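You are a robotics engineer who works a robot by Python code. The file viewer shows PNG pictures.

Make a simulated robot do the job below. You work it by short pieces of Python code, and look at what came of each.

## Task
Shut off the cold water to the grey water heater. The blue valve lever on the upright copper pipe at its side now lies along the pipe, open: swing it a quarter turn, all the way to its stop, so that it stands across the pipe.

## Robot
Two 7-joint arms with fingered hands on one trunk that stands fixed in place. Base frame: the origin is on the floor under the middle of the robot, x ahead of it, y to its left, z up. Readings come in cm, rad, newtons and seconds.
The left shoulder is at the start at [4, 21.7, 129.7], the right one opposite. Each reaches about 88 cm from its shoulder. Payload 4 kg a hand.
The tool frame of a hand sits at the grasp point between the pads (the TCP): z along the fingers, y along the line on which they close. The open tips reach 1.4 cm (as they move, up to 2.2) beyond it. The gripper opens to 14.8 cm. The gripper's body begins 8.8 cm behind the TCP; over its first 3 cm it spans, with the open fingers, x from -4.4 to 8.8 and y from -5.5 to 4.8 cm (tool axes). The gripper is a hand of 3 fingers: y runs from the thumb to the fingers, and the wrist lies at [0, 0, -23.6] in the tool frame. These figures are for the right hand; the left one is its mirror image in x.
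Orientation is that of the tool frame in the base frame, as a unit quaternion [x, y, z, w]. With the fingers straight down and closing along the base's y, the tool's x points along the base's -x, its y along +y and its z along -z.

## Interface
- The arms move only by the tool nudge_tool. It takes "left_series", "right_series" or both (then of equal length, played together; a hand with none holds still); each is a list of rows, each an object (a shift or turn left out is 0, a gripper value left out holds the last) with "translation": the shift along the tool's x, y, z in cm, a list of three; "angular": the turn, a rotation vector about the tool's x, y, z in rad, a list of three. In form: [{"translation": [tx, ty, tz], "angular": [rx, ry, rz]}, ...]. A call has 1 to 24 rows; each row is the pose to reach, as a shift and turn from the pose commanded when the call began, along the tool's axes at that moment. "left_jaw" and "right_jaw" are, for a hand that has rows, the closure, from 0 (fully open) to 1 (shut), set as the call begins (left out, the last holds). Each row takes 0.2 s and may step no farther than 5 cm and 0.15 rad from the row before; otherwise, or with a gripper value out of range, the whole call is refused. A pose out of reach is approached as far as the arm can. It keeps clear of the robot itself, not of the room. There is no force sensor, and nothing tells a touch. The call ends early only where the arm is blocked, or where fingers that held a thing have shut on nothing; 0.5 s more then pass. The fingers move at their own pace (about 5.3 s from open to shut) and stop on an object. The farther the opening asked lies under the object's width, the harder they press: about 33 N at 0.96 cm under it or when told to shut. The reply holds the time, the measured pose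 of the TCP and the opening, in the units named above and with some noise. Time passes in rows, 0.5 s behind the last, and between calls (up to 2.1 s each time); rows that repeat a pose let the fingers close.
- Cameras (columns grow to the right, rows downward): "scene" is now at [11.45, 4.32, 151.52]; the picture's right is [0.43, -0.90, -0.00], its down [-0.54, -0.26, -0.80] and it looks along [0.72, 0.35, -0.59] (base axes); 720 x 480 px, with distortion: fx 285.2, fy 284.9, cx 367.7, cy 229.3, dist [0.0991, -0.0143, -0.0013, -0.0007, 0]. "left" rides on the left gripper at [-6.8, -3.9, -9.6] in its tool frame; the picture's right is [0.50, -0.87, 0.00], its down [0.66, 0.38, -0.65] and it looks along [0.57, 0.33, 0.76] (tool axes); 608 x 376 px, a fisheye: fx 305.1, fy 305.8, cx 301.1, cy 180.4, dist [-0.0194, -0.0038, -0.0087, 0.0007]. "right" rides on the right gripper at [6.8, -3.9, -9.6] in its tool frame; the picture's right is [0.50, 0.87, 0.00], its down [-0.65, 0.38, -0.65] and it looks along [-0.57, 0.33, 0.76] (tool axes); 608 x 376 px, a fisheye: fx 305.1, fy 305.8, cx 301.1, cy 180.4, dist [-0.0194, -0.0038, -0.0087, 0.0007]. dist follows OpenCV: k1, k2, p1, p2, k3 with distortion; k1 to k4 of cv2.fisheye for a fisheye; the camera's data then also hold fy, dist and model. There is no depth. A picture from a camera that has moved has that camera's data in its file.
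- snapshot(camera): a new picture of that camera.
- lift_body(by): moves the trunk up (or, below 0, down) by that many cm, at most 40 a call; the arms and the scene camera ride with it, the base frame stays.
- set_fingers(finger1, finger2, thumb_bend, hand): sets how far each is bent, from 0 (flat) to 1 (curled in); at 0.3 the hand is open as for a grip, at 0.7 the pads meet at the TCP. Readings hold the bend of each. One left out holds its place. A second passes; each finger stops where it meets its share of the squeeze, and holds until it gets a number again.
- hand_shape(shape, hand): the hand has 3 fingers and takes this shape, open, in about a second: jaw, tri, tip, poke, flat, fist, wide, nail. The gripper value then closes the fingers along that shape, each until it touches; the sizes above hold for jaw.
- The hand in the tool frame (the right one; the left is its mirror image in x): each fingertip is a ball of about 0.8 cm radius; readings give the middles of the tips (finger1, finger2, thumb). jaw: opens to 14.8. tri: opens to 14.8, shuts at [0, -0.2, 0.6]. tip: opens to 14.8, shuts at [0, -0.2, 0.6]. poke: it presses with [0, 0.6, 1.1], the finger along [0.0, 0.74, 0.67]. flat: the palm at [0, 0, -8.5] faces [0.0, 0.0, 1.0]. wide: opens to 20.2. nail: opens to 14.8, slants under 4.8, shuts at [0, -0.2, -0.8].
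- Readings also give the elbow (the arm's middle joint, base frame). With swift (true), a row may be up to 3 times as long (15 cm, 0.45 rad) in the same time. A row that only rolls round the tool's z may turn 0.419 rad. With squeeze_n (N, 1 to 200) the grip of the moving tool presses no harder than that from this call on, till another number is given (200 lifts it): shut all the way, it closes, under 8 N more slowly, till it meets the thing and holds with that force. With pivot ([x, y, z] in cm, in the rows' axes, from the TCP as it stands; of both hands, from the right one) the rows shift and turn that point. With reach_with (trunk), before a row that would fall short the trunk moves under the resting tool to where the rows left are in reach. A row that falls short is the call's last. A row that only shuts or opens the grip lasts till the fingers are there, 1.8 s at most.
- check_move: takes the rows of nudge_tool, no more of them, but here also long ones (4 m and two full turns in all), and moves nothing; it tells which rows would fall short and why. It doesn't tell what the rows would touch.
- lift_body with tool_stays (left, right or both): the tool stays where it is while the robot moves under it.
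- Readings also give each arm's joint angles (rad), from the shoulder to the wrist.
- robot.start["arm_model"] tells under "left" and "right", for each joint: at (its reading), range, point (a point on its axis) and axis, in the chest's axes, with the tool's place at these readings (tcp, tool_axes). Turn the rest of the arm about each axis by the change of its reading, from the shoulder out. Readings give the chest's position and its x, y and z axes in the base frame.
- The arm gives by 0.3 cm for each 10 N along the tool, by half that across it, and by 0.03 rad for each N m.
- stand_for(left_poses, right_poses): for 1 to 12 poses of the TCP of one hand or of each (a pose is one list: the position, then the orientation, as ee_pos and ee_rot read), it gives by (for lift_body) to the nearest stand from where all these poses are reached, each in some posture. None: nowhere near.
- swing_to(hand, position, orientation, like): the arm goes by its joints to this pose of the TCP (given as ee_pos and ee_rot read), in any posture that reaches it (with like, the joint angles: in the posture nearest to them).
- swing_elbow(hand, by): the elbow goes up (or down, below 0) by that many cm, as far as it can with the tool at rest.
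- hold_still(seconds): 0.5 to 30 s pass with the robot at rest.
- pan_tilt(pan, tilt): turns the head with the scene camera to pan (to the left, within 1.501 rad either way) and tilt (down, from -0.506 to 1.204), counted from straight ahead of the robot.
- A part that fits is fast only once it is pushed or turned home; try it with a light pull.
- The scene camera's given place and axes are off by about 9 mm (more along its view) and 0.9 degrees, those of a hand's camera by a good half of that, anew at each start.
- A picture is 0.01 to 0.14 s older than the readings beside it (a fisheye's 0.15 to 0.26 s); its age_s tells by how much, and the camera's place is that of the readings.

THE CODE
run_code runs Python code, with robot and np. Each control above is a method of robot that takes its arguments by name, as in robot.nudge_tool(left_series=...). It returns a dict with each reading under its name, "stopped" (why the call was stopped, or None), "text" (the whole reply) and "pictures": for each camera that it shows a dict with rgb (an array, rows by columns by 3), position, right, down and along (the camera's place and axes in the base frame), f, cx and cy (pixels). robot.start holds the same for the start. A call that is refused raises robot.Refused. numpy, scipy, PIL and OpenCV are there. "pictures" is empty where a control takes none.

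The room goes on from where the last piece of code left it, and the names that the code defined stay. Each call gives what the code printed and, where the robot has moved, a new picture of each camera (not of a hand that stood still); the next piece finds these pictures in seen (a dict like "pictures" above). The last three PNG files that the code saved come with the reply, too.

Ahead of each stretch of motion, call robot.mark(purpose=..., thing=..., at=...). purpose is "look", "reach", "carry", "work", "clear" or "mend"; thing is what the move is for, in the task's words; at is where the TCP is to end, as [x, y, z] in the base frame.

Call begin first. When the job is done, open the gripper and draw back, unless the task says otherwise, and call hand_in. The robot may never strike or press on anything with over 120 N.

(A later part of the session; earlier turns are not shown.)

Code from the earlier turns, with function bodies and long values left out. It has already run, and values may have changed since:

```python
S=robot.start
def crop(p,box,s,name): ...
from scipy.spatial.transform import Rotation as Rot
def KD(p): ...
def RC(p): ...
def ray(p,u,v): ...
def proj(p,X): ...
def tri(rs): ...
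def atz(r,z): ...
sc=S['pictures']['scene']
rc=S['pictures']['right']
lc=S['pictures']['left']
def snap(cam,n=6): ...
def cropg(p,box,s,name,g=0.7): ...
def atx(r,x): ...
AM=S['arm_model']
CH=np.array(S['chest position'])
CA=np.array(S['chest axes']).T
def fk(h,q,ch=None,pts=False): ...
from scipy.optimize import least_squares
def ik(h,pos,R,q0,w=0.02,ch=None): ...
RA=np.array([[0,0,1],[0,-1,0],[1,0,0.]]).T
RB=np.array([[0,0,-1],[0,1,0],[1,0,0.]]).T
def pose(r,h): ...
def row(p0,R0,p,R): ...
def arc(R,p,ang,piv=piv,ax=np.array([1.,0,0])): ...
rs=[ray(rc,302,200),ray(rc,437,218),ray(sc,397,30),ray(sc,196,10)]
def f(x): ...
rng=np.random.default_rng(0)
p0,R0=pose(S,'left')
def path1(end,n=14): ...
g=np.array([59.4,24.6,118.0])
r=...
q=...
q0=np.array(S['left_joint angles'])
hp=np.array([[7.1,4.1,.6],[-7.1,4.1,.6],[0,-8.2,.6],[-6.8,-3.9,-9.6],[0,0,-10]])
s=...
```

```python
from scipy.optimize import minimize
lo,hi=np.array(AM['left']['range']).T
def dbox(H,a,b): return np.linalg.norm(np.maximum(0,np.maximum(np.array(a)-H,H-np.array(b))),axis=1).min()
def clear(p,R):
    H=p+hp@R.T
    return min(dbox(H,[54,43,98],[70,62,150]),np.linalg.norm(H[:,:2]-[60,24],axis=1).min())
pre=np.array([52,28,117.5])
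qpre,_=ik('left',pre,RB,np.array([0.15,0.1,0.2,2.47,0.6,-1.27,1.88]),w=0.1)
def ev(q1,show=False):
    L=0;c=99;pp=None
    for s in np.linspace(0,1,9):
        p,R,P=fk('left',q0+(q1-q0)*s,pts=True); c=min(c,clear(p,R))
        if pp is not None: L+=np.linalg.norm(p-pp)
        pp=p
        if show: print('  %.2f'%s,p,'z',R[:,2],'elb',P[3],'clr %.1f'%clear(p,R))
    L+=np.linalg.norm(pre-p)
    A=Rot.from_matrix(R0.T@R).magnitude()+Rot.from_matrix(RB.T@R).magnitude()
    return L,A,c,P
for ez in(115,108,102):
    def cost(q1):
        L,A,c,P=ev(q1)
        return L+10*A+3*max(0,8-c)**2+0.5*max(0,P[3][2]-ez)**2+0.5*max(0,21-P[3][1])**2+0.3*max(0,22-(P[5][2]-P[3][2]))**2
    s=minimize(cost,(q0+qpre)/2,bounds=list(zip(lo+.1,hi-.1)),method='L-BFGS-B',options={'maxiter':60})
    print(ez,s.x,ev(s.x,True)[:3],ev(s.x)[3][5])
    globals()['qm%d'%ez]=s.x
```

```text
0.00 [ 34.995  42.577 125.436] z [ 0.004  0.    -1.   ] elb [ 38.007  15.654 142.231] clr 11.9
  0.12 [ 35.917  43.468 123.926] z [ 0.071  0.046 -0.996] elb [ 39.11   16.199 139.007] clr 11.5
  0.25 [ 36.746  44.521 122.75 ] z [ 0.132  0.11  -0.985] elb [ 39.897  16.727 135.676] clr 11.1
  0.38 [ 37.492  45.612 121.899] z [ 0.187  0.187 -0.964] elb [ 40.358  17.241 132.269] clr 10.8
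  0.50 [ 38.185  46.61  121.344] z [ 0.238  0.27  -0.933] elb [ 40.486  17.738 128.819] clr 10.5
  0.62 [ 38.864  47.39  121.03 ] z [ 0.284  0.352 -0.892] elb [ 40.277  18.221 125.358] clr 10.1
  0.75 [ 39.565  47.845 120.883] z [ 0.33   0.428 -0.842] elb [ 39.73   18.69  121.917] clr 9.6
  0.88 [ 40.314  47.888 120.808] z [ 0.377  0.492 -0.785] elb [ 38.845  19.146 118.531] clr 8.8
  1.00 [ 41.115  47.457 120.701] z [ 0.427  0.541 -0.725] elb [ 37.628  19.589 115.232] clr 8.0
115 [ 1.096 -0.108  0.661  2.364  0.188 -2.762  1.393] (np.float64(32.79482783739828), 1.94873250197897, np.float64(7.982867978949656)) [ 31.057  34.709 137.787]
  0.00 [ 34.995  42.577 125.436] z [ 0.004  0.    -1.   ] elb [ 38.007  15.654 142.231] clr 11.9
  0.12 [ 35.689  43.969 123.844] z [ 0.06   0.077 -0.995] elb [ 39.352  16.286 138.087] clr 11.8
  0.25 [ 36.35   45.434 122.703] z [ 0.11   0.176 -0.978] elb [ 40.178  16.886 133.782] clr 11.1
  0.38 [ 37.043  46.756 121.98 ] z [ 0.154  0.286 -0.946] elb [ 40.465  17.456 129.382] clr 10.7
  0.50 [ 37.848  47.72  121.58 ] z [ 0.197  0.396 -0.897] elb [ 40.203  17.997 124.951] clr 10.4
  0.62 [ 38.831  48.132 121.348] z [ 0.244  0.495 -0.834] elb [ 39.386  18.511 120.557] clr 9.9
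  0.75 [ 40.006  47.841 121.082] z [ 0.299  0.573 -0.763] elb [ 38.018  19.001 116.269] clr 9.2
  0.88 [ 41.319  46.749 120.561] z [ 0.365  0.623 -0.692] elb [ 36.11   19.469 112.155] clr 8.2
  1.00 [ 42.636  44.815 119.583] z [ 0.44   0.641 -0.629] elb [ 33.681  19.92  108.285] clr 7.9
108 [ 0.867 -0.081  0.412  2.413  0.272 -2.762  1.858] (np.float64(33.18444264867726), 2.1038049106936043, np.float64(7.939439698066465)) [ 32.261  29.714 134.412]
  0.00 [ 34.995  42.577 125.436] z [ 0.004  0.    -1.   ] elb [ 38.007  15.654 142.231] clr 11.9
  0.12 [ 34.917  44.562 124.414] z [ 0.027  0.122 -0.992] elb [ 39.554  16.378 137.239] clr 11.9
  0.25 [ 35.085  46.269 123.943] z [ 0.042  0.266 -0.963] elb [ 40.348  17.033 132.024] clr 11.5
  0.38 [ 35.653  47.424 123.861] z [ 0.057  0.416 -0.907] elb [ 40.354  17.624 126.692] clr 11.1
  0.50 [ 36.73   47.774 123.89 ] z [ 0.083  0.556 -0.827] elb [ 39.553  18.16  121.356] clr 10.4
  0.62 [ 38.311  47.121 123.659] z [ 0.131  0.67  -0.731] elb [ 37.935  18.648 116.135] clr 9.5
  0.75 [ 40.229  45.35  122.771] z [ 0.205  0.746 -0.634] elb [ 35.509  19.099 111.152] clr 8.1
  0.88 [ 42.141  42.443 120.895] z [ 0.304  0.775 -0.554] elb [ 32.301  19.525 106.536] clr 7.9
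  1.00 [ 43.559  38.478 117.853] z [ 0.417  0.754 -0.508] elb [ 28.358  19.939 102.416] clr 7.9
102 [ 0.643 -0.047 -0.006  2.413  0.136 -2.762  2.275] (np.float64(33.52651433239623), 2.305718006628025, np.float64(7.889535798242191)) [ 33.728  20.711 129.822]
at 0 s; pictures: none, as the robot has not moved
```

```python
def path2(end,wc,pc,yaw=0,n=14):
    w0=p0-23.6*R0[:,2]; w1=np.array(end)-23.6*RB[:,2]; wc=np.array(wc,float)
    rv=Rot.from_matrix(R0.T@RB).as_rotvec(); out=[]
    for i in range(1,n+1):
        s=i/n; b=2*s*(1-s); u=b*pc+s*s
        R=Rot.from_rotvec([yaw*2*b,0,0]).as_matrix()@R0@Rot.from_rotvec(rv*u).as_matrix(); w=(1-s)**2*w0+b*wc+s*s*w1
        out.append((w+23.6*R[:,2],R))
    return out
import time
for wc in([31,40,128],[30,44,122],[33,40,120],[30,48,125]):
  for pc in(0.5,0.25,0.05):
   for yaw in(0,0.25):
    P=path2([52,28,117.5],wc,pc,yaw)
    L=np.sum(np.linalg.norm(np.diff([p0]+[x[0] for x in P],axis=0),axis=1)); c=min(clear(*x) for x in P)
    P+=[(np.array([55,24.6,118]),RB),(g,RB)]+[arc(RB,g,a) for a in(.4,.8,1.2,1.62)]
    r=robot.check_move(left_series=[row(p0,R0,*x) for x in P]); print(wc,pc,yaw,'L%.0f c%.1f'%(L,c),r['text'].split('\n')[0][:150])
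```

```text
[31, 40, 128] 0.5 0 L30 c1.3 left hand would fall short: row 15, 16, 17, 18, 19, 20 (row 15: the arm would meet the other arm; short by 3.4 cm and 0.0 rad; another posture of the 
[31, 40, 128] 0.5 0.25 L34 c0.1 left hand would fall short: row 15, 16, 17, 18, 19, 20 (row 15: the arm would meet the other arm; short by 3.4 cm and 0.0 rad; another posture of the 
[31, 40, 128] 0.25 0 L34 c3.0 left hand would fall short: row 15, 16, 17, 18, 19, 20 (row 15: the arm would meet the other arm; short by 3.4 cm and 0.0 rad; another posture of the 
[31, 40, 128] 0.25 0.25 L37 c1.4 left hand would fall short: row 15, 16, 17, 18, 19, 20 (row 15: the arm would meet the other arm; short by 3.4 cm and 0.0 rad; another posture of the 
[31, 40, 128] 0.05 0 L39 c4.4 left hand would fall short: row 15, 16, 17, 18, 19, 20 (row 15: the arm would meet the other arm; short by 3.4 cm and 0.0 rad; another posture of the 
[31, 40, 128] 0.05 0.25 L41 c2.7 left hand would fall short: row 15, 16, 17, 18, 19, 20 (row 15: the arm would meet the other arm; short by 3.4 cm and 0.0 rad; another posture of the 
[30, 44, 122] 0.5 0 L35 c0.4 left hand would fall short: row 15, 16, 17, 18, 19, 20 (row 15: the arm would meet the other arm; short by 3.4 cm and 0.0 rad; another posture of the 
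[30, 44, 122] 0.5 0.25 L39 c0.2 left hand would fall short: row 15, 16, 17, 18, 19, 20 (row 15: the arm would meet the other arm; short by 3.4 cm and 0.0 rad; another posture of the 
[30, 44, 122] 0.25 0 L40 c2.1 left hand would fall short: row 15, 16, 17, 18, 19, 20 (row 15: the arm would meet the other arm; short by 3.4 cm and 0.0 rad; another posture of the 
[30, 44, 122] 0.25 0.25 L43 c1.3 left hand would fall short: row 15, 16, 17, 18, 19, 20 (row 15: the arm would meet the other arm; short by 3.4 cm and 0.0 rad; another posture of the 
[30, 44, 122] 0.05 0 L44 c3.6 left hand would fall short: row 15, 16, 17, 18, 19, 20 (row 15: the arm would meet the other arm; short by 3.4 cm and 0.0 rad; another posture of the 
[30, 44, 122] 0.05 0.25 L47 c2.0 left hand would fall short: row 15, 16, 17, 18, 19, 20 (row 15: the arm would meet the other arm; short by 3.4 cm and 0.0 rad; another posture of the 
[33, 40, 120] 0.5 0 L36 c0.5 left hand would fall short: row 15, 16, 17, 18, 19, 20 (row 15: the arm would meet the other arm; short by 3.4 cm and 0.0 rad; another posture of the 
[33, 40, 120] 0.5 0.25 L39 c0.0 left hand would fall short: row 15, 16, 17, 18, 19, 20 (row 15: the arm would meet the other arm; short by 3.4 cm and 0.0 rad; another posture of the 
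[33, 40, 120] 0.25 0 L41 c2.5 left hand would fall short: row 15, 16, 17, 18, 19, 20 (row 15: the arm would meet the other arm; short by 3.4 cm and 0.0 rad; another posture of the 
[33, 40, 120] 0.25 0.25 L43 c1.0 left hand would fall short: row 15, 16, 17, 18, 19, 20 (row 15: the arm would meet the other arm; short by 3.4 cm and 0.0 rad; another posture of the 
[33, 40, 120] 0.05 0 L45 c3.9 left hand would fall short: row 15, 16, 17, 18, 19, 20 (row 15: the arm would meet the other arm; short by 3.4 cm and 0.0 rad; another posture of the 
[33, 40, 120] 0.05 0.25 L47 c1.8 left hand would fall short: row 15, 16, 17, 18, 19, 20 (row 15: the arm would meet the other arm; short by 3.4 cm and 0.0 rad; another posture of the 
[30, 48, 125] 0.5 0 L35 c0.0 left hand would fall short: row 15, 16, 17, 18, 19, 20 (row 15: the arm would meet the other arm; short by 3.4 cm and 0.0 rad; another posture of the 
[30, 48, 125] 0.5 0.25 L39 c0.0 left hand would fall short: row 15, 16, 17, 18, 19, 20 (row 15: the arm would meet the other arm; short by 3.4 cm and 0.0 rad; another posture of the 
[30, 48, 125] 0.25 0 L39 c1.3 left hand would fall short: row 15, 16, 17, 18, 19, 20 (row 15: the arm would meet the other arm; short by 3.4 cm and 0.0 rad; another posture of the 
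[30, 48, 125] 0.25 0.25 L43 c0.5 left hand would fall short: row 15, 16, 17, 18, 19, 20 (row 15: the arm would meet the other arm; short by 3.4 cm and 0.0 rad; another posture of the 
[30, 48, 125] 0.05 0 L43 c2.3 left hand would fall short: row 15, 16, 17, 18, 19, 20 (row 15: the arm would meet the other arm; short by 3.4 cm and 0.0 rad; another posture of the 
[30, 48, 125] 0.05 0.25 L47 c1.7 left hand would fall short: row 15, 16, 17, 18, 19, 20 (row 15: the arm would meet the other arm; short by 3.4 cm and 0.0 rad; another posture of the
at 0 s; pictures: scene
```

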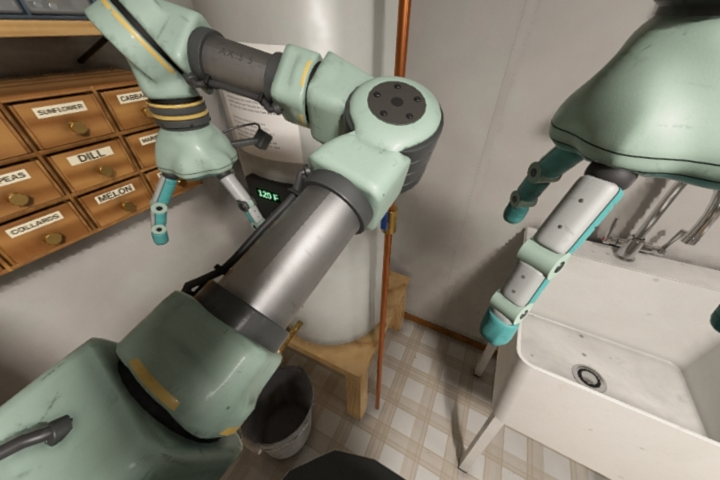

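```python
pre=np.array([51.5,27.5,116.5])
qpre,e=ik('left',pre,RB,np.array([0.15,0.15,0.2,2.47,0.58,-1.25,1.93]),w=0.1); print(qpre,e)
def ev2(qm,show=False):
    L=0;A=0;c=99;pp=None;ey=99
    Q=[q0+(qm-q0)*s for s in np.linspace(0,1,7)]+[qm+(qpre-qm)*s for s in np.linspace(0,1,7)[1:]]
    for q in Q:
        p,R,P=fk('left',q,pts=True); c=min(c,clear(p,R)); ey=min(ey,P[3][1])
        if pp is not None: L+=np.linalg.norm(p-pp); A+=Rot.from_matrix(Rp.T@R).magnitude()
        pp=p;Rp=R
        if show: print('  ',p,'z',R[:,2],'y',R[:,1],'elb',P[3],'wr',P[5],'clr %.1f'%clear(p,R))
    return L,A,c,ey
def cost(qm):
    L,A,c,ey=ev2(qm); return L+10*A+3*max(0,7-c)**2+1*max(0,15-ey)**2
s=minimize(cost,np.array([1.1,-0.2,0.8,2.4,0.2,-2.3,1.3]),bounds=list(zip(lo+.08,hi-.08)),method='L-BFGS-B',options={'maxiter':80})
qm=s.x; print(qm,ev2(qm,True))
```

```text
[ 0.114  0.124  0.169  2.477  0.546 -1.212  1.898] 0.00011178543854499833
   [ 34.995  42.577 125.436] z [ 0.004  0.    -1.   ] y [0.002 1.    0.   ] elb [ 38.007  15.654 142.231] wr [ 34.902  42.579 149.007] clr 11.9
   [ 34.142  44.411 123.577] z [-0.027  0.161 -0.987] y [-0.048  0.986  0.162] elb [ 39.769  15.626 135.419] wr [ 34.779  40.632 146.834] clr 13.0
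   [ 33.778  45.668 122.393] z [-0.053  0.339 -0.939] y [-0.03   0.94   0.341] elb [ 40.159  15.502 128.347] wr [ 35.034  37.687 144.536] clr 13.3
   [ 34.101  46.075 121.527] z [-0.056  0.513 -0.856] y [0.056 0.858 0.511] elb [ 39.131  15.293 121.278] wr [ 35.429  33.98  141.714] clr 12.6
   [ 35.116  45.377 120.501] z [-0.018  0.662 -0.75 ] y [0.197 0.737 0.646] elb [ 36.687  15.013 114.488] wr [ 35.549  29.786 138.173] clr 11.1
   [ 36.563  43.383 118.819] z [ 0.069  0.763 -0.643] y [0.373 0.578 0.726] elb [ 32.878  14.678 108.262] wr [ 34.928  25.407 133.977] clr 9.3
   [ 37.909  40.013 116.127] z [ 0.2    0.801 -0.564] y [0.552 0.383 0.74 ] elb [ 27.817  14.307 102.881] wr [ 33.184  21.14  129.434] clr 9.0
   [ 42.714  40.661 115.982] z [ 0.419  0.781 -0.464] y [0.305 0.36  0.882] elb [ 25.557  16.354 100.597] wr [ 32.843  22.259 126.914] clr 5.5
   [ 46.832  39.788 115.961] z [ 0.619  0.697 -0.363] y [0.059 0.419 0.906] elb [23.027 18.418 98.609] wr [ 32.253  23.36  124.512] clr 5.3
   [ 49.94   37.624 115.971] z [ 0.785  0.559 -0.266] y [-0.125  0.564  0.816] elb [20.269 20.492 96.951] wr [ 31.439  24.438 122.253] clr 7.0
   [ 51.796  34.537 116.01 ] z [ 0.907  0.384 -0.176] y [-0.2    0.757  0.622] elb [17.332 22.571 95.65 ] wr [ 30.428  25.49  120.155] clr 5.3
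   [ 52.295  30.993 116.149] z [ 0.978  0.19  -0.088] y [-0.15   0.928  0.341] elb [14.269 24.647 94.727] wr [ 29.249  26.512 118.236] clr 5.9
   [ 51.5  27.5 116.5] z [ 1.  0. -0.] y [0. 1. 0.] elb [11.132 26.713 94.195] wr [ 27.929  27.5   116.506] clr 9.2
[ 0.64  -0.214  0.139  2.433 -0.394 -2.45   0.512] (np.float64(38.25726593309533), 3.4882561659642515, np.float64(5.301057541294914), np.float64(14.307146199623753))
at 0 s; pictures: none, as the robot has not moved
```

```python
def ike(pos,R,q,elb):
    def f(x):
        p,Rt,P=fk('left',x,pts=True); return np.r_[(p-pos),20*Rot.from_matrix(Rt@R.T).as_rotvec(),0.03*(P[3]-elb)]
    s=least_squares(f,np.clip(q,lo+1e-3,hi-1e-3),bounds=(lo,hi)); return s.x,np.linalg.norm(s.fun[:6])
e0=fk('left',q0,pts=True)[2][3]; e1=fk('left',qpre,pts=True)[2][3]; sh=np.array([4,21.7,129.8])
PP=path2(pre,[28,35,136],0.5,0,16); q=q0.copy(); QQ=[q0]
for i,(p,R) in enumerate(PP):
    s=(i+1)/16; d=(e0-sh)*(1-s)+(e1-sh)*s; el=sh+36.6*d/np.linalg.norm(d)
    q,e=ike(p,R,q,el); QQ.append(q); print(i+1,p,q,'%.2f'%e,fk('left',q,pts=True)[2][3],'%.1f'%clear(p,R))
for k in(6,8,10): print(k,ev2(QQ[k]))
```

```text
1 [ 36.761  41.662 123.789] [ 1.821 -0.259  1.246  2.005 -1.019 -2.311  0.609] 0.00 [ 38.744  15.083 139.638] 10.1
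2 [ 38.218  40.715 122.433] [ 1.73  -0.264  1.183  2.078 -0.767 -2.473  0.699] 0.00 [ 39.414  14.843 136.63 ] 8.7
3 [ 39.687  39.768 121.249] [ 1.627 -0.26   1.111  2.147 -0.408 -2.735  0.913] 0.00 [ 39.923  14.898 133.144] 7.3
4 [ 41.148  38.822 120.232] [ 1.577 -0.28   1.109  2.212 -0.162 -2.862  1.051] 0.00 [ 39.897  14.154 131.364] 6.1
5 [ 42.578  37.875 119.374] [ 1.552 -0.314  1.141  2.272 -0.037 -2.862  1.075] 0.01 [ 39.661  12.986 130.388] 5.0
6 [ 43.958  36.93  118.666] [ 1.525 -0.348  1.176  2.328  0.097 -2.862  1.102] 0.01 [ 39.359  11.824 129.33 ] 4.3
7 [ 45.269  35.984 118.096] [ 1.493 -0.382  1.212  2.379  0.242 -2.862  1.134] 0.02 [ 38.981  10.671 128.147] 4.1
8 [ 46.493  35.039 117.651] [ 1.476 -0.401  1.272  2.414  0.387 -2.862  1.148] 0.40 [ 38.734  10.047 127.406] 4.4
9 [ 47.612  34.095 117.315] [ 1.499 -0.401  1.386  2.435  0.52  -2.862  1.111] 1.28 [ 38.787  10.122 127.85 ] 5.0
10 [ 48.613  33.151 117.074] [ 1.545 -0.401  1.538  2.462  0.65  -2.862  1.034] 1.98 [ 38.848  10.167 129.01 ] 5.8
11 [ 49.481  32.208 116.907] [ 1.99  -0.401  2.138  2.513  0.116 -2.045  0.003] 0.13 [ 36.335   9.733 142.401] 6.7
12 [ 50.204  31.265 116.797] [ 1.948 -0.401  2.2    2.513  0.33  -2.161  0.049] 0.41 [ 36.858   9.636 140.867] 7.7
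13 [ 50.775  30.323 116.722] [ 1.904 -0.401  2.273  2.513  0.577 -2.295  0.114] 0.49 [ 37.315   9.511 139.25 ] 8.6
14 [ 51.184  29.381 116.662] [ 1.866 -0.401  2.356  2.513  0.846 -2.444  0.199] 0.30 [ 37.642   9.354 137.775] 8.7
15 [ 51.427  28.44  116.596] [ 1.829 -0.401  2.435  2.505  1.131 -2.612  0.319] 0.09 [ 37.89    9.193 136.352] 8.8
16 [ 51.5  27.5 116.5] [ 1.783 -0.401  2.502  2.475  1.476 -2.834  0.517] 0.08 [ 38.122   9.048 134.651] 9.2
6 (np.float64(50.42549571636556), 2.343968635586781, np.float64(1.0854446465726884), np.float64(11.824271176855168))
8 (np.float64(50.95235835971766), 2.2781180403467967, np.float64(2.9757134835226395), np.float64(10.046647512339927))
10 (np.float64(57.55866101189517), 2.416544467060846, np.float64(2.414525140097017), np.float64(10.166866290971564))
at 0 s; pictures: none, as the robot has not moved
```

```python
m=AM['left']; AX=np.array(m['axis']);AX/=np.linalg.norm(AX,axis=1)[:,None];PT=np.array(m['point']);AT=np.array(m['at']);TC=np.array(m['tcp']);TA=np.array(m['tool_axes']).T
KK=[np.array([[0,-a[2],a[1]],[a[2],0,-a[0]],[-a[1],a[0],0]]) for a in AX]
def fkb(Q):
    n=len(Q);R=np.tile(np.eye(3),(n,1,1));t=np.zeros((n,3));P=[]
    for i in range(7):
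        P.append(R@PT[i]+t);d=(Q[:,i]-AT[i])[:,None,None]
        Ri=np.eye(3)+np.sin(d)*KK[i]+(1-np.cos(d))*(KK[i]@KK[i])
        t=np.einsum('nij,nj->ni',R,PT[i]-Ri@PT[i])+t;R=R@Ri
    return CH+(R@TC+t)@CA.T,CA@R@TA,CH+np.stack(P,1)@CA.T
def clrb(p,R):
    H=p[:,None]+np.einsum('nij,kj->nki',R,hp)
    a=np.linalg.norm(np.maximum(0,np.maximum(np.array([55,44,98])-H,H-np.array([70,62,150]))),axis=2).min(1)
    return np.minimum(a,np.linalg.norm(H[:,:,:2]-[60,24],axis=2).min(1))
def ev3(x,show=False):
    qm,qe=x[:7],x[7:];s=np.linspace(0,1,11)[:,None]
    Q=np.r_[q0+(qm-q0)*s,(qm+(qe-qm)*s)[1:]];p,R,P=fkb(Q)
    L=np.linalg.norm(np.diff(np.r_[p,[[55,24.6,118]]],axis=0),axis=1).sum()
    RR=np.r_[R,[RB]];A=Rot.from_matrix(RR[:-1].transpose(0,2,1)@RR[1:]).magnitude();c=clrb(p,R)
    if show:
        for i in range(0,21,2): print('  ',p[i],'z',R[i][:,2],'y',R[i][:,1],'elb',P[i,3],'wr',P[i,5],'%.1f'%c[i])
        print('L',L,'A',A.sum(),A[-1],c.min())
    return L+20*A.sum()+2*(np.maximum(0,7-c)**2).sum()+(np.maximum(0,15.5-P[:,3,1])**2).sum()+max(0,27-P[-1,3,1])**2+300*max(0,A[-1]-.15)**2+max(0,P[-1,3,2]-100)**2+max(0,19-P[10,3,1])**2
res=[]
for qs in(qm102,qm108,qm115,qm):
    s=minimize(ev3,np.r_[qs,qpre],bounds=list(zip(lo+.08,hi-.05))*2,method='L-BFGS-B',options={'maxiter':200}); res.append((s.fun,s.x)); print(s.fun)
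xb=min(res,key=lambda a:a[0])[1]; print(xb); ev3(xb,True)
```

```text
93.22243324983918
79.45848675047104
79.45868199217799
93.22243334574664
[ 1.073 -0.148  1.013  2.463  0.843 -2.782  1.659  0.521  0.07   1.005
  2.463  1.506 -2.214  1.844]
   [ 34.995  42.577 125.436] z [ 0.004  0.    -1.   ] y [0.002 1.    0.   ] elb [ 38.007  15.654 142.231] wr [ 34.902  42.579 149.007] 12.9
   [ 39.092  43.56  121.395] z [ 0.213  0.043 -0.976] y [-0.185  0.983  0.003] elb [ 39.66   16.3   136.656] wr [ 34.061  42.552 144.401] 9.7
   [ 42.069  45.212 118.942] z [ 0.397  0.133 -0.908] y [-0.318  0.948 -0.   ] elb [ 40.388  16.94  130.868] wr [ 32.7    42.072 140.342] 7.9
   [ 43.941  46.755 117.93 ] z [ 0.55   0.237 -0.801] y [-0.391  0.921  0.004] elb [ 40.167  17.572 125.021] wr [ 30.981  41.176 136.812] 7.1
   [ 44.916  47.397 118.034] z [ 0.674  0.318 -0.667] y [-0.403  0.915  0.028] elb [ 38.995  18.198 119.273] wr [ 29.028  39.912 133.755] 6.9
   [ 45.243  46.531 118.748] z [ 0.778  0.348 -0.524] y [-0.361  0.929  0.081] elb [ 36.901  18.817 113.779] wr [ 26.915  38.335 131.097] 7.1
   [ 45.943  47.31  118.822] z [ 0.832  0.346 -0.433] y [-0.348  0.934  0.078] elb [ 35.012  20.409 110.211] wr [ 26.326  39.147 129.026] 6.9
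   [ 46.358  47.396 118.967] z [ 0.883  0.317 -0.346] y [-0.313  0.947  0.07 ] elb [ 32.684  22.003 106.91 ] wr [ 25.54   39.926 127.117] 6.9
   [ 46.468  46.796 119.109] z [ 0.928  0.26  -0.266] y [-0.255  0.965  0.055] elb [ 29.958  23.597 103.935] wr [ 24.59  40.67 125.39] 7.1
   [ 46.231  45.564 119.193] z [ 0.964  0.178 -0.198] y [-0.175  0.984  0.032] elb [ 26.884  25.187 101.338] wr [ 23.509  41.378 123.856] 7.5
   [ 45.6    43.797 119.197] z [ 0.987  0.074 -0.141] y [-0.075  0.997 -0.001] elb [23.52  26.77  99.162] wr [ 22.331  42.048 122.524] 8.1
L 41.82996600587407 A 1.8724160567261554 0.16008901726874125 6.893554055891997
at 0 s; pictures: none, as the robot has not moved
```

```python
def ev4(qe,show=False,amax=.45,ez=103):
    s=np.linspace(0,1,21)[:,None];p,R,P=fkb(q0+(qe-q0)*s)
    L=np.linalg.norm(np.diff(np.r_[p,[[55,24.6,118]]],axis=0),axis=1).sum()
    RR=np.r_[R,[RB]];A=Rot.from_matrix(RR[:-1].transpose(0,2,1)@RR[1:]).magnitude();c=clrb(p,R)
    if show:
        for i in range(0,21,2): print('  ',p[i],'z',R[i][:,2],'y',R[i][:,1],'elb',P[i,3],'wr',P[i,5],'%.1f'%c[i])
        print('L',L,'A',A.sum(),A[-1],c.min())
    return L+20*A.sum()+2*(np.maximum(0,7-c)**2).sum()+max(0,24-P[-1,3,1])**2+300*max(0,A[-1]-amax)**2+max(0,P[-1,3,2]-ez)**2
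ev4(xb[7:],True)
sol={}
for am in(.3,.6):
    s=minimize(ev4,xb[7:],args=(False,am),bounds=list(zip(lo+.08,hi-.06)),method='L-BFGS-B'); print(s.x); ev4(s.x,True,am); sol[am]=s.x
print('drawer knob DILL',tri([ray(sc,106,171),ray(lc,24,274)]))
```

```text
[ 34.995  42.577 125.436] z [ 0.004  0.    -1.   ] y [0.002 1.    0.   ] elb [ 38.007  15.654 142.231] wr [ 34.902  42.579 149.007] 12.9
   [ 38.369  44.977 121.595] z [ 0.144  0.069 -0.987] y [-0.155  0.987  0.047] elb [ 39.541  16.767 137.564] wr [ 34.978  43.346 144.863] 10.2
   [ 40.991  47.755 118.66 ] z [ 0.273  0.163 -0.948] y [-0.299  0.951  0.078] elb [ 40.398  17.883 132.707] wr [ 34.543  43.91  141.003] 8.6
   [ 42.908  50.614 116.734] z [ 0.391  0.269 -0.88 ] y [-0.417  0.904  0.091] elb [ 40.557  19.    127.762] wr [ 33.685  44.276 137.478] 7.7
   [ 44.24   53.171 115.836] z [ 0.498  0.37  -0.784] y [-0.502  0.861  0.088] elb [ 40.01   20.117 122.834] wr [ 32.492  44.451 134.317] 6.3
   [ 45.154  55.004 115.873] z [ 0.598  0.448 -0.664] y [-0.546  0.835  0.071] elb [ 38.768  21.234 118.028] wr [ 31.049  44.443 131.529] 5.0
   [ 45.807  55.725 116.612] z [ 0.695  0.486 -0.53 ] y [-0.547  0.835  0.049] elb [ 36.854  22.349 113.445] wr [ 29.433  44.262 129.106] 4.3
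   [ 46.289  55.031 117.706] z [ 0.788  0.472 -0.395] y [-0.502  0.864  0.03 ] elb [ 34.312  23.461 109.183] wr [ 27.708  43.919 127.027] 4.1
   [ 46.564  52.767 118.744] z [ 0.876  0.396 -0.276] y [-0.408  0.913  0.016] elb [ 31.194  24.569 105.331] wr [ 25.927  43.427 125.261] 4.6
   [ 46.443  48.952 119.333] z [ 0.947  0.261 -0.188] y [-0.264  0.964  0.009] elb [ 27.571  25.673 101.968] wr [ 24.127  42.798 123.773] 6.5
   [ 45.6    43.797 119.197] z [ 0.987  0.074 -0.141] y [-0.075  0.997 -0.001] elb [23.52  26.77  99.162] wr [ 22.331  42.048 122.524] 8.1
L 55.226372032325756 A 2.060110393705751 0.16008901726874114 4.120156445791473
[ 0.548  0.026  1.189  2.453  1.551 -2.474  1.715]
   [ 34.995  42.577 125.436] z [ 0.004  0.    -1.   ] y [0.002 1.    0.   ] elb [ 38.007  15.654 142.231] wr [ 34.902  42.579 149.007] 12.9
   [ 38.382  44.15  121.129] z [ 0.135  0.034 -0.99 ] y [-0.117  0.993  0.018] elb [ 39.512  16.623 137.604] wr [ 35.191  43.357 144.469] 10.0
   [ 40.966  46.104 117.513] z [ 0.259  0.091 -0.962] y [-0.228  0.973  0.03 ] elb [ 40.36   17.596 132.796] wr [ 34.853  43.972 140.178] 8.2
   [ 42.764  48.276 114.686] z [ 0.373  0.164 -0.913] y [-0.322  0.946  0.038] elb [ 40.531  18.571 127.903] wr [ 33.969  44.425 136.212] 7.2
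   [ 43.847  50.426 112.705] z [ 0.476  0.242 -0.845] y [-0.393  0.919  0.042] elb [ 40.018  19.549 123.024] wr [ 32.627  44.72  132.634] 6.9
   [ 44.336  52.258 111.569] z [ 0.569  0.314 -0.76 ] y [-0.435  0.899  0.045] elb [ 38.829  20.528 118.257] wr [ 30.92   44.86  129.481] 6.8
   [ 44.38   53.469 111.189] z [ 0.655  0.366 -0.661] y [-0.448  0.893  0.05 ] elb [ 36.986  21.508 113.699] wr [ 28.942  44.85  126.776] 6.6
   [ 44.116  53.785 111.388] z [ 0.736  0.386 -0.557] y [-0.428  0.902  0.06 ] elb [ 34.528  22.488 109.442] wr [ 26.779  44.696 124.519] 6.9
   [ 43.628  53.003 111.912] z [ 0.811  0.365 -0.457] y [-0.373  0.925  0.076] elb [ 31.503  23.467 105.571] wr [ 24.514  44.406 122.697] 7.8
   [ 42.912  51.021 112.468] z [ 0.878  0.299 -0.374] y [-0.282  0.954  0.099] elb [ 27.974  24.445 102.164] wr [ 22.215  43.986 121.283] 9.3
   [ 41.86   47.855 112.778] z [ 0.93   0.187 -0.316] y [-0.155  0.98   0.123] elb [24.014 25.42  99.286] wr [ 19.941  43.445 120.241] 10.9
L 55.530801148441014 A 1.9292577050700677 0.3888626589008472 6.553683516922874
[ 0.718 -0.018  1.002  2.453  1.336 -2.782  1.835]
   [ 34.995  42.577 125.436] z [ 0.004  0.    -1.   ] y [0.002 1.    0.   ] elb [ 38.007  15.654 142.231] wr [ 34.902  42.579 149.007] 12.9
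   [ 37.755  43.637 122.137] z [ 0.122  0.025 -0.992] y [-0.115  0.993  0.011] elb [ 39.337  16.446 138.252] wr [ 34.886  43.05  145.526] 10.6
   [ 39.992  45.035 119.394] z [ 0.232  0.071 -0.97 ] y [-0.218  0.976  0.02 ] elb [ 40.183  17.238 134.13 ] wr [ 34.517  43.359 142.259] 9.0
   [ 41.712  46.613 117.23 ] z [ 0.334  0.132 -0.934] y [-0.3    0.954  0.028] elb [ 40.53   18.031 129.924] wr [ 33.849  43.51  139.234] 8.0
   [ 42.958  48.174 115.644] z [ 0.425  0.198 -0.883] y [-0.359  0.933  0.037] elb [ 40.37   18.822 125.697] wr [ 32.939  43.509 136.463] 7.4
   [ 43.803  49.506 114.596] z [ 0.508  0.261 -0.821] y [-0.393  0.918  0.049] elb [ 39.704  19.613 121.513] wr [ 31.837  43.361 133.951] 7.1
   [ 44.333  50.406 114.003] z [ 0.583  0.311 -0.75 ] y [-0.403  0.913  0.066] elb [ 38.54   20.403 117.433] wr [ 30.588  43.074 131.692] 7.0
   [ 44.626  50.699 113.737] z [ 0.653  0.341 -0.676] y [-0.388  0.918  0.089] elb [ 36.894  21.19  113.518] wr [ 29.233  42.658 129.674] 6.8
   [ 44.731  50.256 113.638] z [ 0.718  0.345 -0.604] y [-0.347  0.93   0.119] elb [ 34.791  21.976 109.827] wr [ 27.802  42.122 127.88 ] 7.0
   [ 44.651  49.006 113.53 ] z [ 0.778  0.32  -0.541] y [-0.281  0.947  0.155] elb [ 32.262  22.76  106.415] wr [ 26.32   41.475 126.29 ] 7.0
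   [ 44.337  46.937 113.246] z [ 0.829  0.263 -0.494] y [-0.19   0.962  0.194] elb [ 29.344  23.541 103.331] wr [ 24.803  40.729 124.884] 7.2
L 46.627550400204484 A 1.9128101064319787 0.6100996338847496 6.831690651374873
drawer knob DILL (array([ 38.835,  74.832, 125.381]), [np.float64(0.38564646837610006), np.float64(0.385646468376111)])
at 0 s; pictures: none, as the robot has not moved
```

```python
print('leg feet',atz(ray(lc,339,44),0),atz(ray(lc,249,93),0),atz(ray(lc,170,10),0))
for z in(75,85,92):
    print(z,'table corners',atz(ray(lc,412,141),z),atz(ray(lc,188,245),z),'box foot',atz(ray(lc,347,199),z),atz(ray(lc,214,249),z))
for x in(10,5,0,-5): print('box top',atx(ray(lc,363,333),x),atx(ray(lc,204,358),x),'handle',atx(ray(lc,381,262),x-5))
```

```text
leg feet [ 2.494 42.209  0.   ] [ 2.332 90.99   0.   ] [58.66  97.504  0.   ]
75 table corners [-5.021 34.637 75.   ] [ -8.377 113.061  75.   ] box foot [-14.662  56.945  75.   ] [-14.329 105.815  75.   ]
85 table corners [ 2.891 35.288 85.   ] [  0.096 100.6    85.   ] box foot [-5.139 53.866 85.   ] [-4.861 94.565 85.   ]
92 table corners [ 8.429 35.743 92.   ] [ 6.027 91.877 92.   ] box foot [ 1.528 51.711 92.   ] [ 1.767 86.69  92.   ]
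box top [ 10.     49.15  122.709] [ 10.     74.355 123.048] handle [  5.     46.782 110.749]
box top [  5.     50.794 120.836] [  5.     79.9   121.227] handle [  0.     47.888 107.524]
box top [  0.     52.438 118.963] [  0.     85.446 119.406] handle [ -5.     48.995 104.299]
box top [ -5.     54.082 117.089] [ -5.     90.991 117.586] handle [-10.     50.101 101.073]
at 0 s; pictures: none, as the robot has not moved
```

```python
def ev5(x,show=False,yl=33):
    qm,qe=x[:7],x[7:];s=np.linspace(0,1,11)[:,None]
    Q=np.r_[q0+(qm-q0)*s,(qm+(qe-qm)*s)[1:]];p,R,P=fkb(Q)
    L=np.linalg.norm(np.diff(np.r_[p,[[55,24.6,118]]],axis=0),axis=1).sum()
    RR=np.r_[R,[RB]];A=Rot.from_matrix(RR[:-1].transpose(0,2,1)@RR[1:]).magnitude();c=clrb(p,R)
    if show:
        for i in range(0,21,2): print('  ',p[i],'z',R[i][:,2],'y',R[i][:,1],'elb',P[i,3],'wr',P[i,5],'%.1f'%c[i])
        print('L',L,'A',A.sum(),A[-1],c.min())
    return L+20*A.sum()+2*(np.maximum(0,7-c)**2).sum()+(np.maximum(0,15.5-P[:,3,1])**2).sum()+max(0,20-P[-1,3,1])**2+300*max(0,A[-1]-.25)**2+max(0,P[-1,3,2]-100)**2+3*max(0,p[-1,1]-yl)**2
s=minimize(ev5,xb,bounds=list(zip(lo+.08,hi-.05))*2,method='L-BFGS-B',options={'maxiter':300}); xc=s.x; print(xc); ev5(xc,True)
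def camat(p,R):
    c=dict(lc); Rl=R0.T@RC(lc); c['position']=p+R@np.array([-6.8,-3.9,-9.6]); M=R@Rl; c['right'],c['down'],c['along']=M.T; return c
print(proj(camat(*fk('left',xc[7:])),[[60.4,24,121],[60.4,24,112.4]]))
```

```text
[ 0.796 -0.147  1.172  2.463  1.199 -2.737  1.86  -0.097 -0.035  0.562
  2.463  1.024 -1.082  1.393]
   [ 34.995  42.577 125.436] z [ 0.004  0.    -1.   ] y [0.002 1.    0.   ] elb [ 38.007  15.654 142.231] wr [ 34.902  42.579 149.007] 12.9
   [ 40.208  43.663 118.883] z [ 0.222  0.035 -0.974] y [-0.208  0.978 -0.012] elb [ 40.003  16.335 134.584] wr [ 34.979  42.839 141.852] 8.7
   [ 43.349  45.481 114.16 ] z [ 0.413  0.119 -0.903] y [-0.359  0.932 -0.042] elb [ 40.279  17.017 126.663] wr [ 33.624  42.689 135.449] 6.9
   [ 44.621  47.108 111.3  ] z [ 0.57   0.211 -0.794] y [-0.432  0.899 -0.072] elb [ 38.813  17.7   118.855] wr [ 31.175  42.147 130.013] 6.9
   [ 44.467  47.495 110.012] z [ 0.7    0.266 -0.663] y [-0.425  0.901 -0.088] elb [ 35.669  18.383 111.54 ] wr [ 27.972  41.239 125.644] 7.6
   [ 43.309  45.828 109.653] z [ 0.806  0.248 -0.538] y [-0.341  0.937 -0.08 ] elb [ 30.994  19.066 105.079] wr [ 24.323  39.994 122.345] 9.2
   [ 44.969  44.759 110.736] z [ 0.874  0.235 -0.426] y [-0.276  0.96  -0.036] elb [ 26.461  19.728 100.857] wr [ 24.377  39.21  120.773] 7.8
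   [ 46.234  42.676 111.424] z [ 0.93   0.193 -0.313] y [-0.203  0.979  0.002] elb [21.248 20.351 97.457] wr [ 24.316  38.119 118.799] 6.9
   [ 46.828  39.802 111.63 ] z [ 0.971  0.13  -0.203] y [-0.128  0.992  0.025] elb [15.502 20.939 94.991] wr [ 23.954  36.743 116.424] 6.7
   [ 46.516  36.507 111.388] z [ 0.993  0.059 -0.099] y [-0.057  0.998  0.026] elb [ 9.386 21.494 93.542] wr [ 23.102  35.109 113.718] 8.2
   [ 45.166  33.246 110.816] z [ 1.  0. -0.] y [0. 1. 0.] elb [ 3.077 22.02  93.169] wr [ 21.595  33.249 110.82 ] 11.4
L 51.095315793143634 A 1.866861186779997 1.2869431507041457e-07 6.653920340439086
[[340.764 -96.144]
 [392.512  -6.722]]
at 0 s; pictures: none, as the robot has not moved
```

```python
def show(r):
    print(r['stopped'],r['t']); 
    for k in('left_ee_pos','left_ee_rot','left_gripper_width','left_bend','left_fingertips','left_joint angles','left_elbow','chest position'): print(k,r.get(k))
qa=xb[:7]; pa,Ra=fk('left',qa); pa=pa+[0.35,0,-0.1]
robot.mark(purpose='reach',thing='blue valve lever',at=[59.4,24.6,118.0])
r=robot.swing_to(hand='left',position=pa.tolist(),orientation=Rot.from_matrix(Ra).as_quat().tolist(),like=qa.tolist()); show(r); print(qa)
```

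```text
None 3.7
left_ee_pos [45.69, 46.51, 118.67]
left_ee_rot [-0.142, 0.861, 0.125, 0.472]
left_gripper_width 14.79
left_bend [0.3, 0.3, 0.3]
left_fingertips [[-7.12, 4.06, 0.69], [7.12, 4.04, 0.64], [-0.05, -8.18, 0.64]]
left_joint angles [1.309, -0.255, 1.246, 2.468, 0.44, -2.457, 1.08]
left_elbow [39.27, 14.94, 121.14]
chest position [0.61, 0.1, 129.75]
[ 1.073 -0.148  1.013  2.463  0.843 -2.782  1.659]
at 4 s; pictures: scene, left
```

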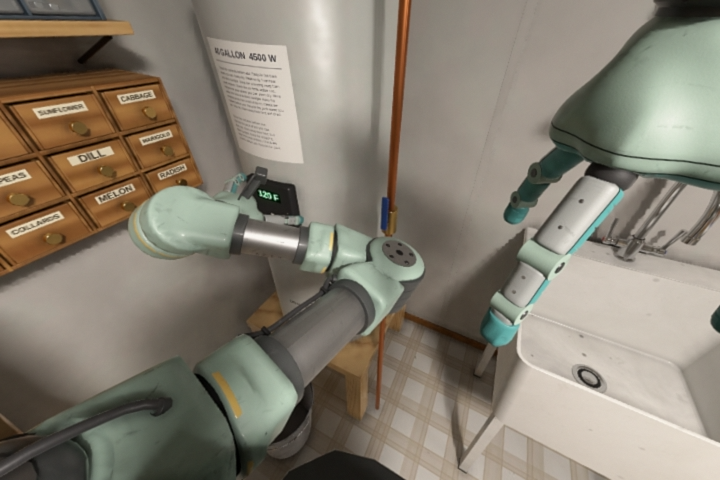

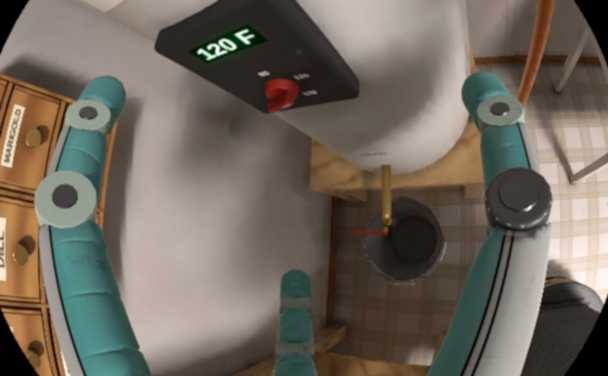

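```python
l1=seen['left']; s1=snap('scene',4); cur=r
print('display',tri([ray(l1,229,45),ray(rc,455,282),ray(sc,268,195)]))
print('knob',tri([ray(l1,278,98),ray(rc,450,249)]))
print('box corner',tri([ray(l1,357,95),ray(rc,422,227)]))
print('pipe',[ (lambda o,d:(o[:2],d[1]/d[0]))(*ray(l1,*uv)) for uv in[(546,10),(537,55),(528,90)]])
cropg(s1,(365,190,415,245),16,'b.png')
p1,R1=pose(cur,'left')
def path3(pa,Ra,end,Rb,wc=None,pc=.5,n=12):
    w0=pa-23.6*Ra[:,2]; w1=np.array(end)-23.6*Rb[:,2]; wc=(w0+w1)/2 if wc is None else np.array(wc,float)
    rv=Rot.from_matrix(Ra.T@Rb).as_rotvec(); out=[]
    for i in range(1,n+1):
        s=i/n; b=2*s*(1-s); u=b*pc+s*s
        R=Ra@Rot.from_rotvec(rv*u).as_matrix(); w=(1-s)**2*w0+b*wc+s*s*w1
        out.append((w+23.6*R[:,2],R))
    return out
for wc in(None,[24,38,120],[27,33,122]):
  for pc in(.5,.1):
    P=path3(p1,R1,[52,29,118.5],RB,wc,pc)+[(np.array([55,24.6,118]),RB),(g,RB)]+[arc(RB,g,a) for a in(.4,.8,1.2,1.62)]
    print(wc,pc,robot.check_move(left_series=[row(p1,R1,*x) for x in P])['text'].split('\n')[0][:200])
```

```text
display (array([ 58.048,  55.884, 114.641]), [np.float64(0.6968958006627867), np.float64(0.13144593956058687), np.float64(0.7467564795562697)])
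knob (array([ 58.03 ,  59.157, 103.389]), [np.float64(0.05449440820327244), np.float64(0.05449440820329362)])
box corner (array([60.201, 52.13 , 96.587]), [np.float64(0.11771454434689872), np.float64(0.11771454434693299)])
pipe [(array([43.01, 40.41]), np.float64(-0.5862284188544216)), (array([43.01, 40.41]), np.float64(-0.5891263411770858)), (array([43.01, 40.41]), np.float64(-0.5988155721620514))]
None 0.5 left hand would fall short: row 13, 14, 15, 16, 17, 18 (row 13: the arm would meet the other arm; short by 3.3 cm and 0.0 rad; another posture of the arm reaches the last pose; with reach_with the rob
None 0.1 left hand would fall short: row 13, 14, 15, 16, 17, 18 (row 13: the arm would meet the other arm; short by 3.3 cm and 0.0 rad; another posture of the arm reaches the last pose; with reach_with the rob
[24, 38, 120] 0.5 left hand would fall short: row 13, 14, 15, 16, 17, 18 (row 13: the arm would meet the other arm; short by 3.3 cm and 0.0 rad; another posture of the arm reaches the last pose; with reach_with the rob
[24, 38, 120] 0.1 left hand would fall short: row 13, 14, 15, 16, 17, 18 (row 13: the arm would meet the other arm; short by 3.3 cm and 0.0 rad; another posture of the arm reaches the last pose; with reach_with the rob
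[27, 33, 122] 0.5 left hand would fall short: row 13, 14, 15, 16, 17, 18 (row 13: the arm would meet the other arm; short by 3.3 cm and 0.0 rad; another posture of the arm reaches the last pose; with reach_with the rob
[27, 33, 122] 0.1 left hand would fall short: row 7 (row 7: joint 4 at its end (1 is at the shoulder); short by 1.7 cm and 0.052 rad; another posture of the arm reaches the last pose; with reach_with the robot looks fo
at 4 s; pictures: scene, b.png
```

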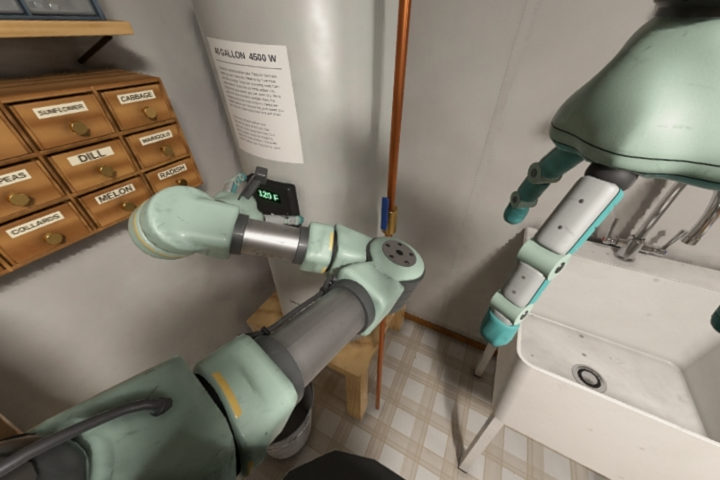

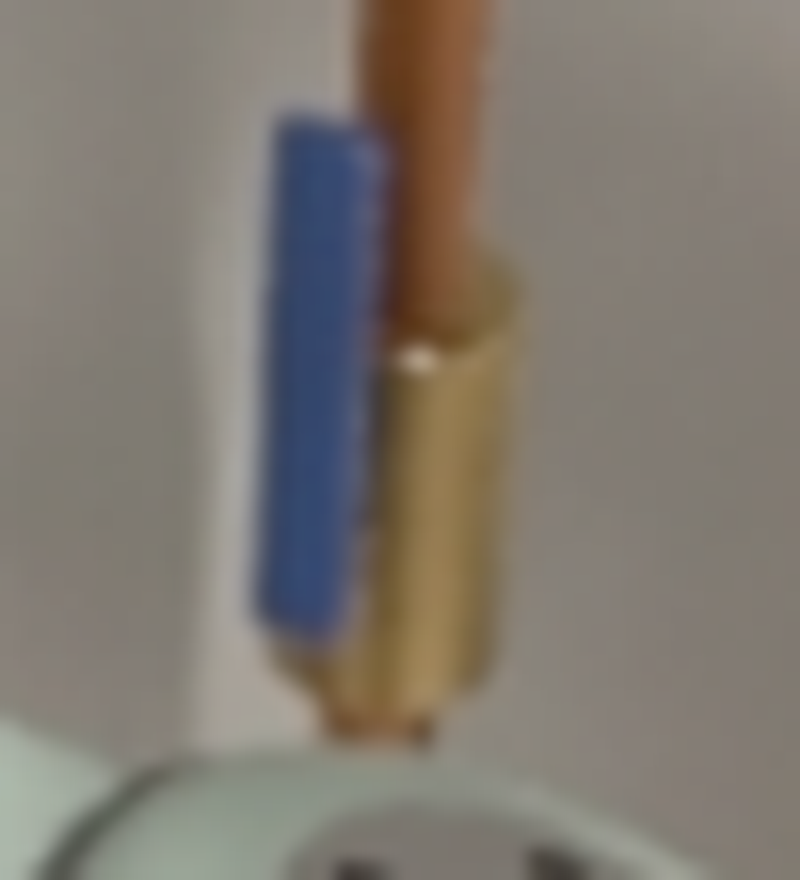

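```python
q1=np.array(cur['left_joint angles'])
def clr2(p,R):
    H=p[:,None]+np.einsum('nij,kj->nki',R,hp)
    a=np.linalg.norm(np.maximum(0,np.maximum(np.array([57.5,49,95])-H,H-np.array([70,66,120]))),axis=2).min(1)
    b=np.linalg.norm(H[:,:,:2]-[85,57.5],axis=2).min(1)-25
    return a,b,np.linalg.norm(H[:,:,:2]-[63,26],axis=2).min(1)
for end in([54,32,118],[52,34,119],[50,37,120]):
  for like in([0.42,-0.2,0.7,2.4,1.1,-1.7,1.3],[0.2,0.1,0.4,2.45,0.8,-1.4,1.8],[0.2,0.4,0.2,2.45,0.6,-1.3,2.2]):
    qe,e=ik('left',np.array(end),RB,np.array(like),w=0.1)
    p,R,P=fkb(q1+(qe-q1)*np.linspace(0,1,21)[:,None])
    print(end,qe,'%.2f'%e,'elb',P[-1,3],'clr',[round(c.min(),1) for c in clr2(p,R)],'L %.0f'%np.linalg.norm(np.diff(p,axis=0),axis=1).sum(),'mid',p[7],p[14])
```

```text
[54, 32, 118] [ 0.467 -0.286  0.727  2.377  1.021 -1.626  1.336] 0.00 elb [22.094 13.276 99.02 ] clr [np.float64(7.2), np.float64(9.2), np.float64(7.8)] L 20 mid [ 49.388  45.897 120.771] [ 53.053  39.767 120.395]
[54, 32, 118] [ 0.24   0.089  0.364  2.377  0.785 -1.298  1.728] 0.00 elb [15.416 25.993 95.223] clr [np.float64(5.9), np.float64(9.5), np.float64(7.7)] L 30 mid [ 47.387  50.452 123.881] [ 52.264  43.541 124.407]
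[54, 32, 118] [ 0.159  0.39   0.145  2.377  0.557 -1.138  2.103] 0.00 elb [12.343 35.973 97.087] clr [np.float64(5.3), np.float64(9.0), np.float64(7.6)] L 41 mid [ 45.259  53.772 126.678] [ 51.399  45.984 128.459]
[52, 34, 119] [ 0.457 -0.201  0.757  2.425  1.116 -1.715  1.453] 0.00 elb [21.997 16.407 98.277] clr [np.float64(7.8), np.float64(10.3), np.float64(10.0)] L 18 mid [ 48.318  46.953 120.989] [ 51.315  41.601 121.121]
[52, 34, 119] [ 0.219  0.157  0.425  2.425  0.877 -1.352  1.787] 0.00 elb [14.539 28.608 95.372] clr [np.float64(7.0), np.float64(10.6), np.float64(10.0)] L 29 mid [ 46.24   51.368 123.867] [ 50.386  45.149 124.972]
[52, 34, 119] [ 0.116  0.452  0.222  2.425  0.642 -1.158  2.128] 0.00 elb [10.752 38.212 97.786] clr [np.float64(6.5), np.float64(10.0), np.float64(9.8)] L 40 mid [ 44.006  54.684 126.426] [ 49.403  47.525 128.82 ]
[50, 37, 120] [ 0.432 -0.069  0.796  2.445  1.233 -1.772  1.581] 0.00 elb [21.313 21.302 97.467] clr [np.float64(8.5), np.float64(11.6), np.float64(12.6)] L 17 mid [ 47.178  48.623 121.326] [ 49.507  44.339 122.044]
[50, 37, 120] [ 0.184  0.256  0.512  2.445  0.993 -1.37   1.839] 0.00 elb [13.06  32.357 95.917] clr [np.float64(8.0), np.float64(11.2), np.float64(12.7)] L 28 mid [ 45.036  52.763 123.814] [ 48.42   47.526 125.569]
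[50, 37, 120] [ 0.049  0.533  0.337  2.445  0.753 -1.135  2.133] 0.00 elb [ 8.439 41.09  99.026] clr [np.float64(7.7), np.float64(11.1), np.float64(12.7)] L 39 mid [ 42.683  56.023 125.944] [ 47.281  49.824 129.026]
at 4 s; pictures: none, as the robot has not moved
```

```python
end=np.array([53.5,31.5,118.3])
qe,e=ik('left',end,RB,np.array([0.3,-0.02,0.5,2.4,0.9,-1.45,1.6]),w=0.1); print(qe,e,fk('left',qe,pts=True)[2][3])
print(proj(camat(end,RB),[[63.6,26,119.3],[63.6,26,109.5]]))
r=robot.swing_to(hand='left',position=end.tolist(),orientation=Rot.from_matrix(RB).as_quat().tolist(),like=qe.tolist()); show(r); cur=r
```

```text
[ 0.302 -0.063  0.476  2.403  0.876 -1.427  1.59 ] 6.688902742808445e-05 [17.491 20.756 95.713]
[[367.543  30.873]
 [415.323 140.355]]
None 6.9
left_ee_pos [53.56, 31.56, 118.36]
left_ee_rot [-0.003, 0.708, 0.0, 0.706]
left_gripper_width 14.79
left_bend [0.3, 0.3, 0.3]
left_fingertips [[-7.12, 4.06, 0.69], [7.12, 4.04, 0.64], [-0.05, -8.18, 0.64]]
left_joint angles [1.845, -0.302, 2.414, 2.423, 1.201, -2.71, 0.386]
left_elbow [38.72, 12.66, 137.34]
chest position [0.62, 0.05, 129.67]
at 7 s; pictures: scene, left
```

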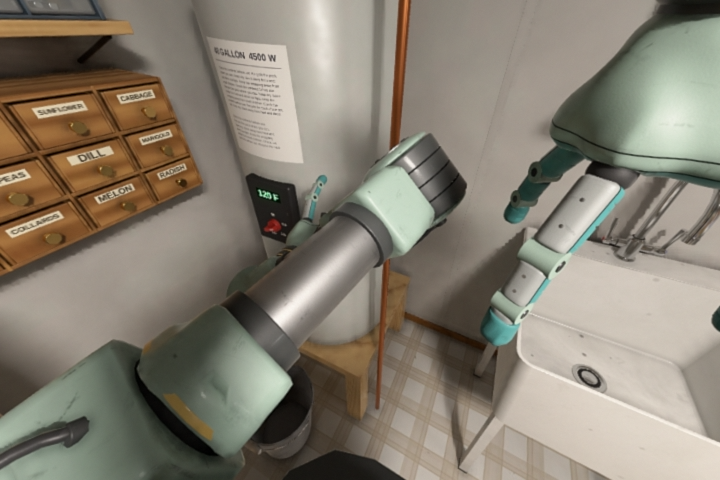

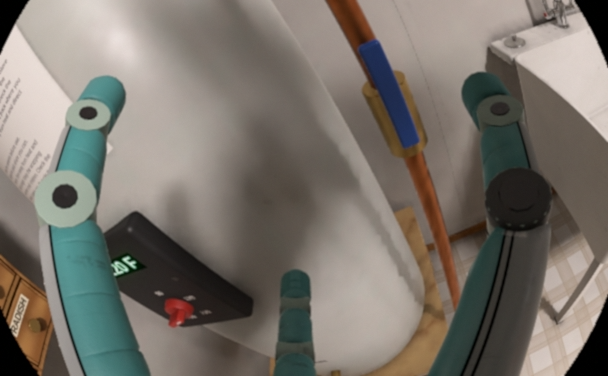

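```python
print(cur['text'])
l2=snap('left',4); r2=snap('right',4)
cropg(l2,(340,25,450,175),7,'a.png'); crop(r2,(0,0,608,376),2,'b.png')
```

```text
t: 6.9
left_ee_pos: [53.56, 31.56, 118.36]
left_ee_rot: [-0.003, 0.708, 0.0, 0.706]
left_gripper_width: 14.79
left_shape: jaw
left_bend: [0.3, 0.3, 0.3]
left_fingertips: [[-7.12, 4.06, 0.69], [7.12, 4.04, 0.64], [-0.05, -8.18, 0.64]]
left_joint angles: [1.845, -0.302, 2.414, 2.423, 1.201, -2.71, 0.386]
left_elbow: [38.72, 12.66, 137.34]
right_ee_pos: [31.33, -1.99, 137.02]
right_ee_rot: [0.001, 1.0, 0.0, -0.001]
right_gripper_width: 14.82
right_shape: jaw
right_bend: [0.3, 0.3, 0.3]
right_fingertips: [[7.12, 4.06, 0.6], [-7.08, 4.11, 0.64], [-0.02, -8.22, 0.64]]
right_joint angles: [2.075, 0.211, -1.084, 1.787, -1.962, 2.587, 2.36]
right_elbow: [35.07, -26.66, 148.31]
trunk travel left (down, up): [-46.7, 3.9]
chest position: [0.62, 0.05, 129.67]
chest axes: [[1.0, 0.0, -0.0043], [0.0, 1.0, -0.0002], [0.0043, 0.0002, 1.0]]
head pan, tilt: [0.449, 0.634]
at 7 s; pictures: a.png, b.png
```

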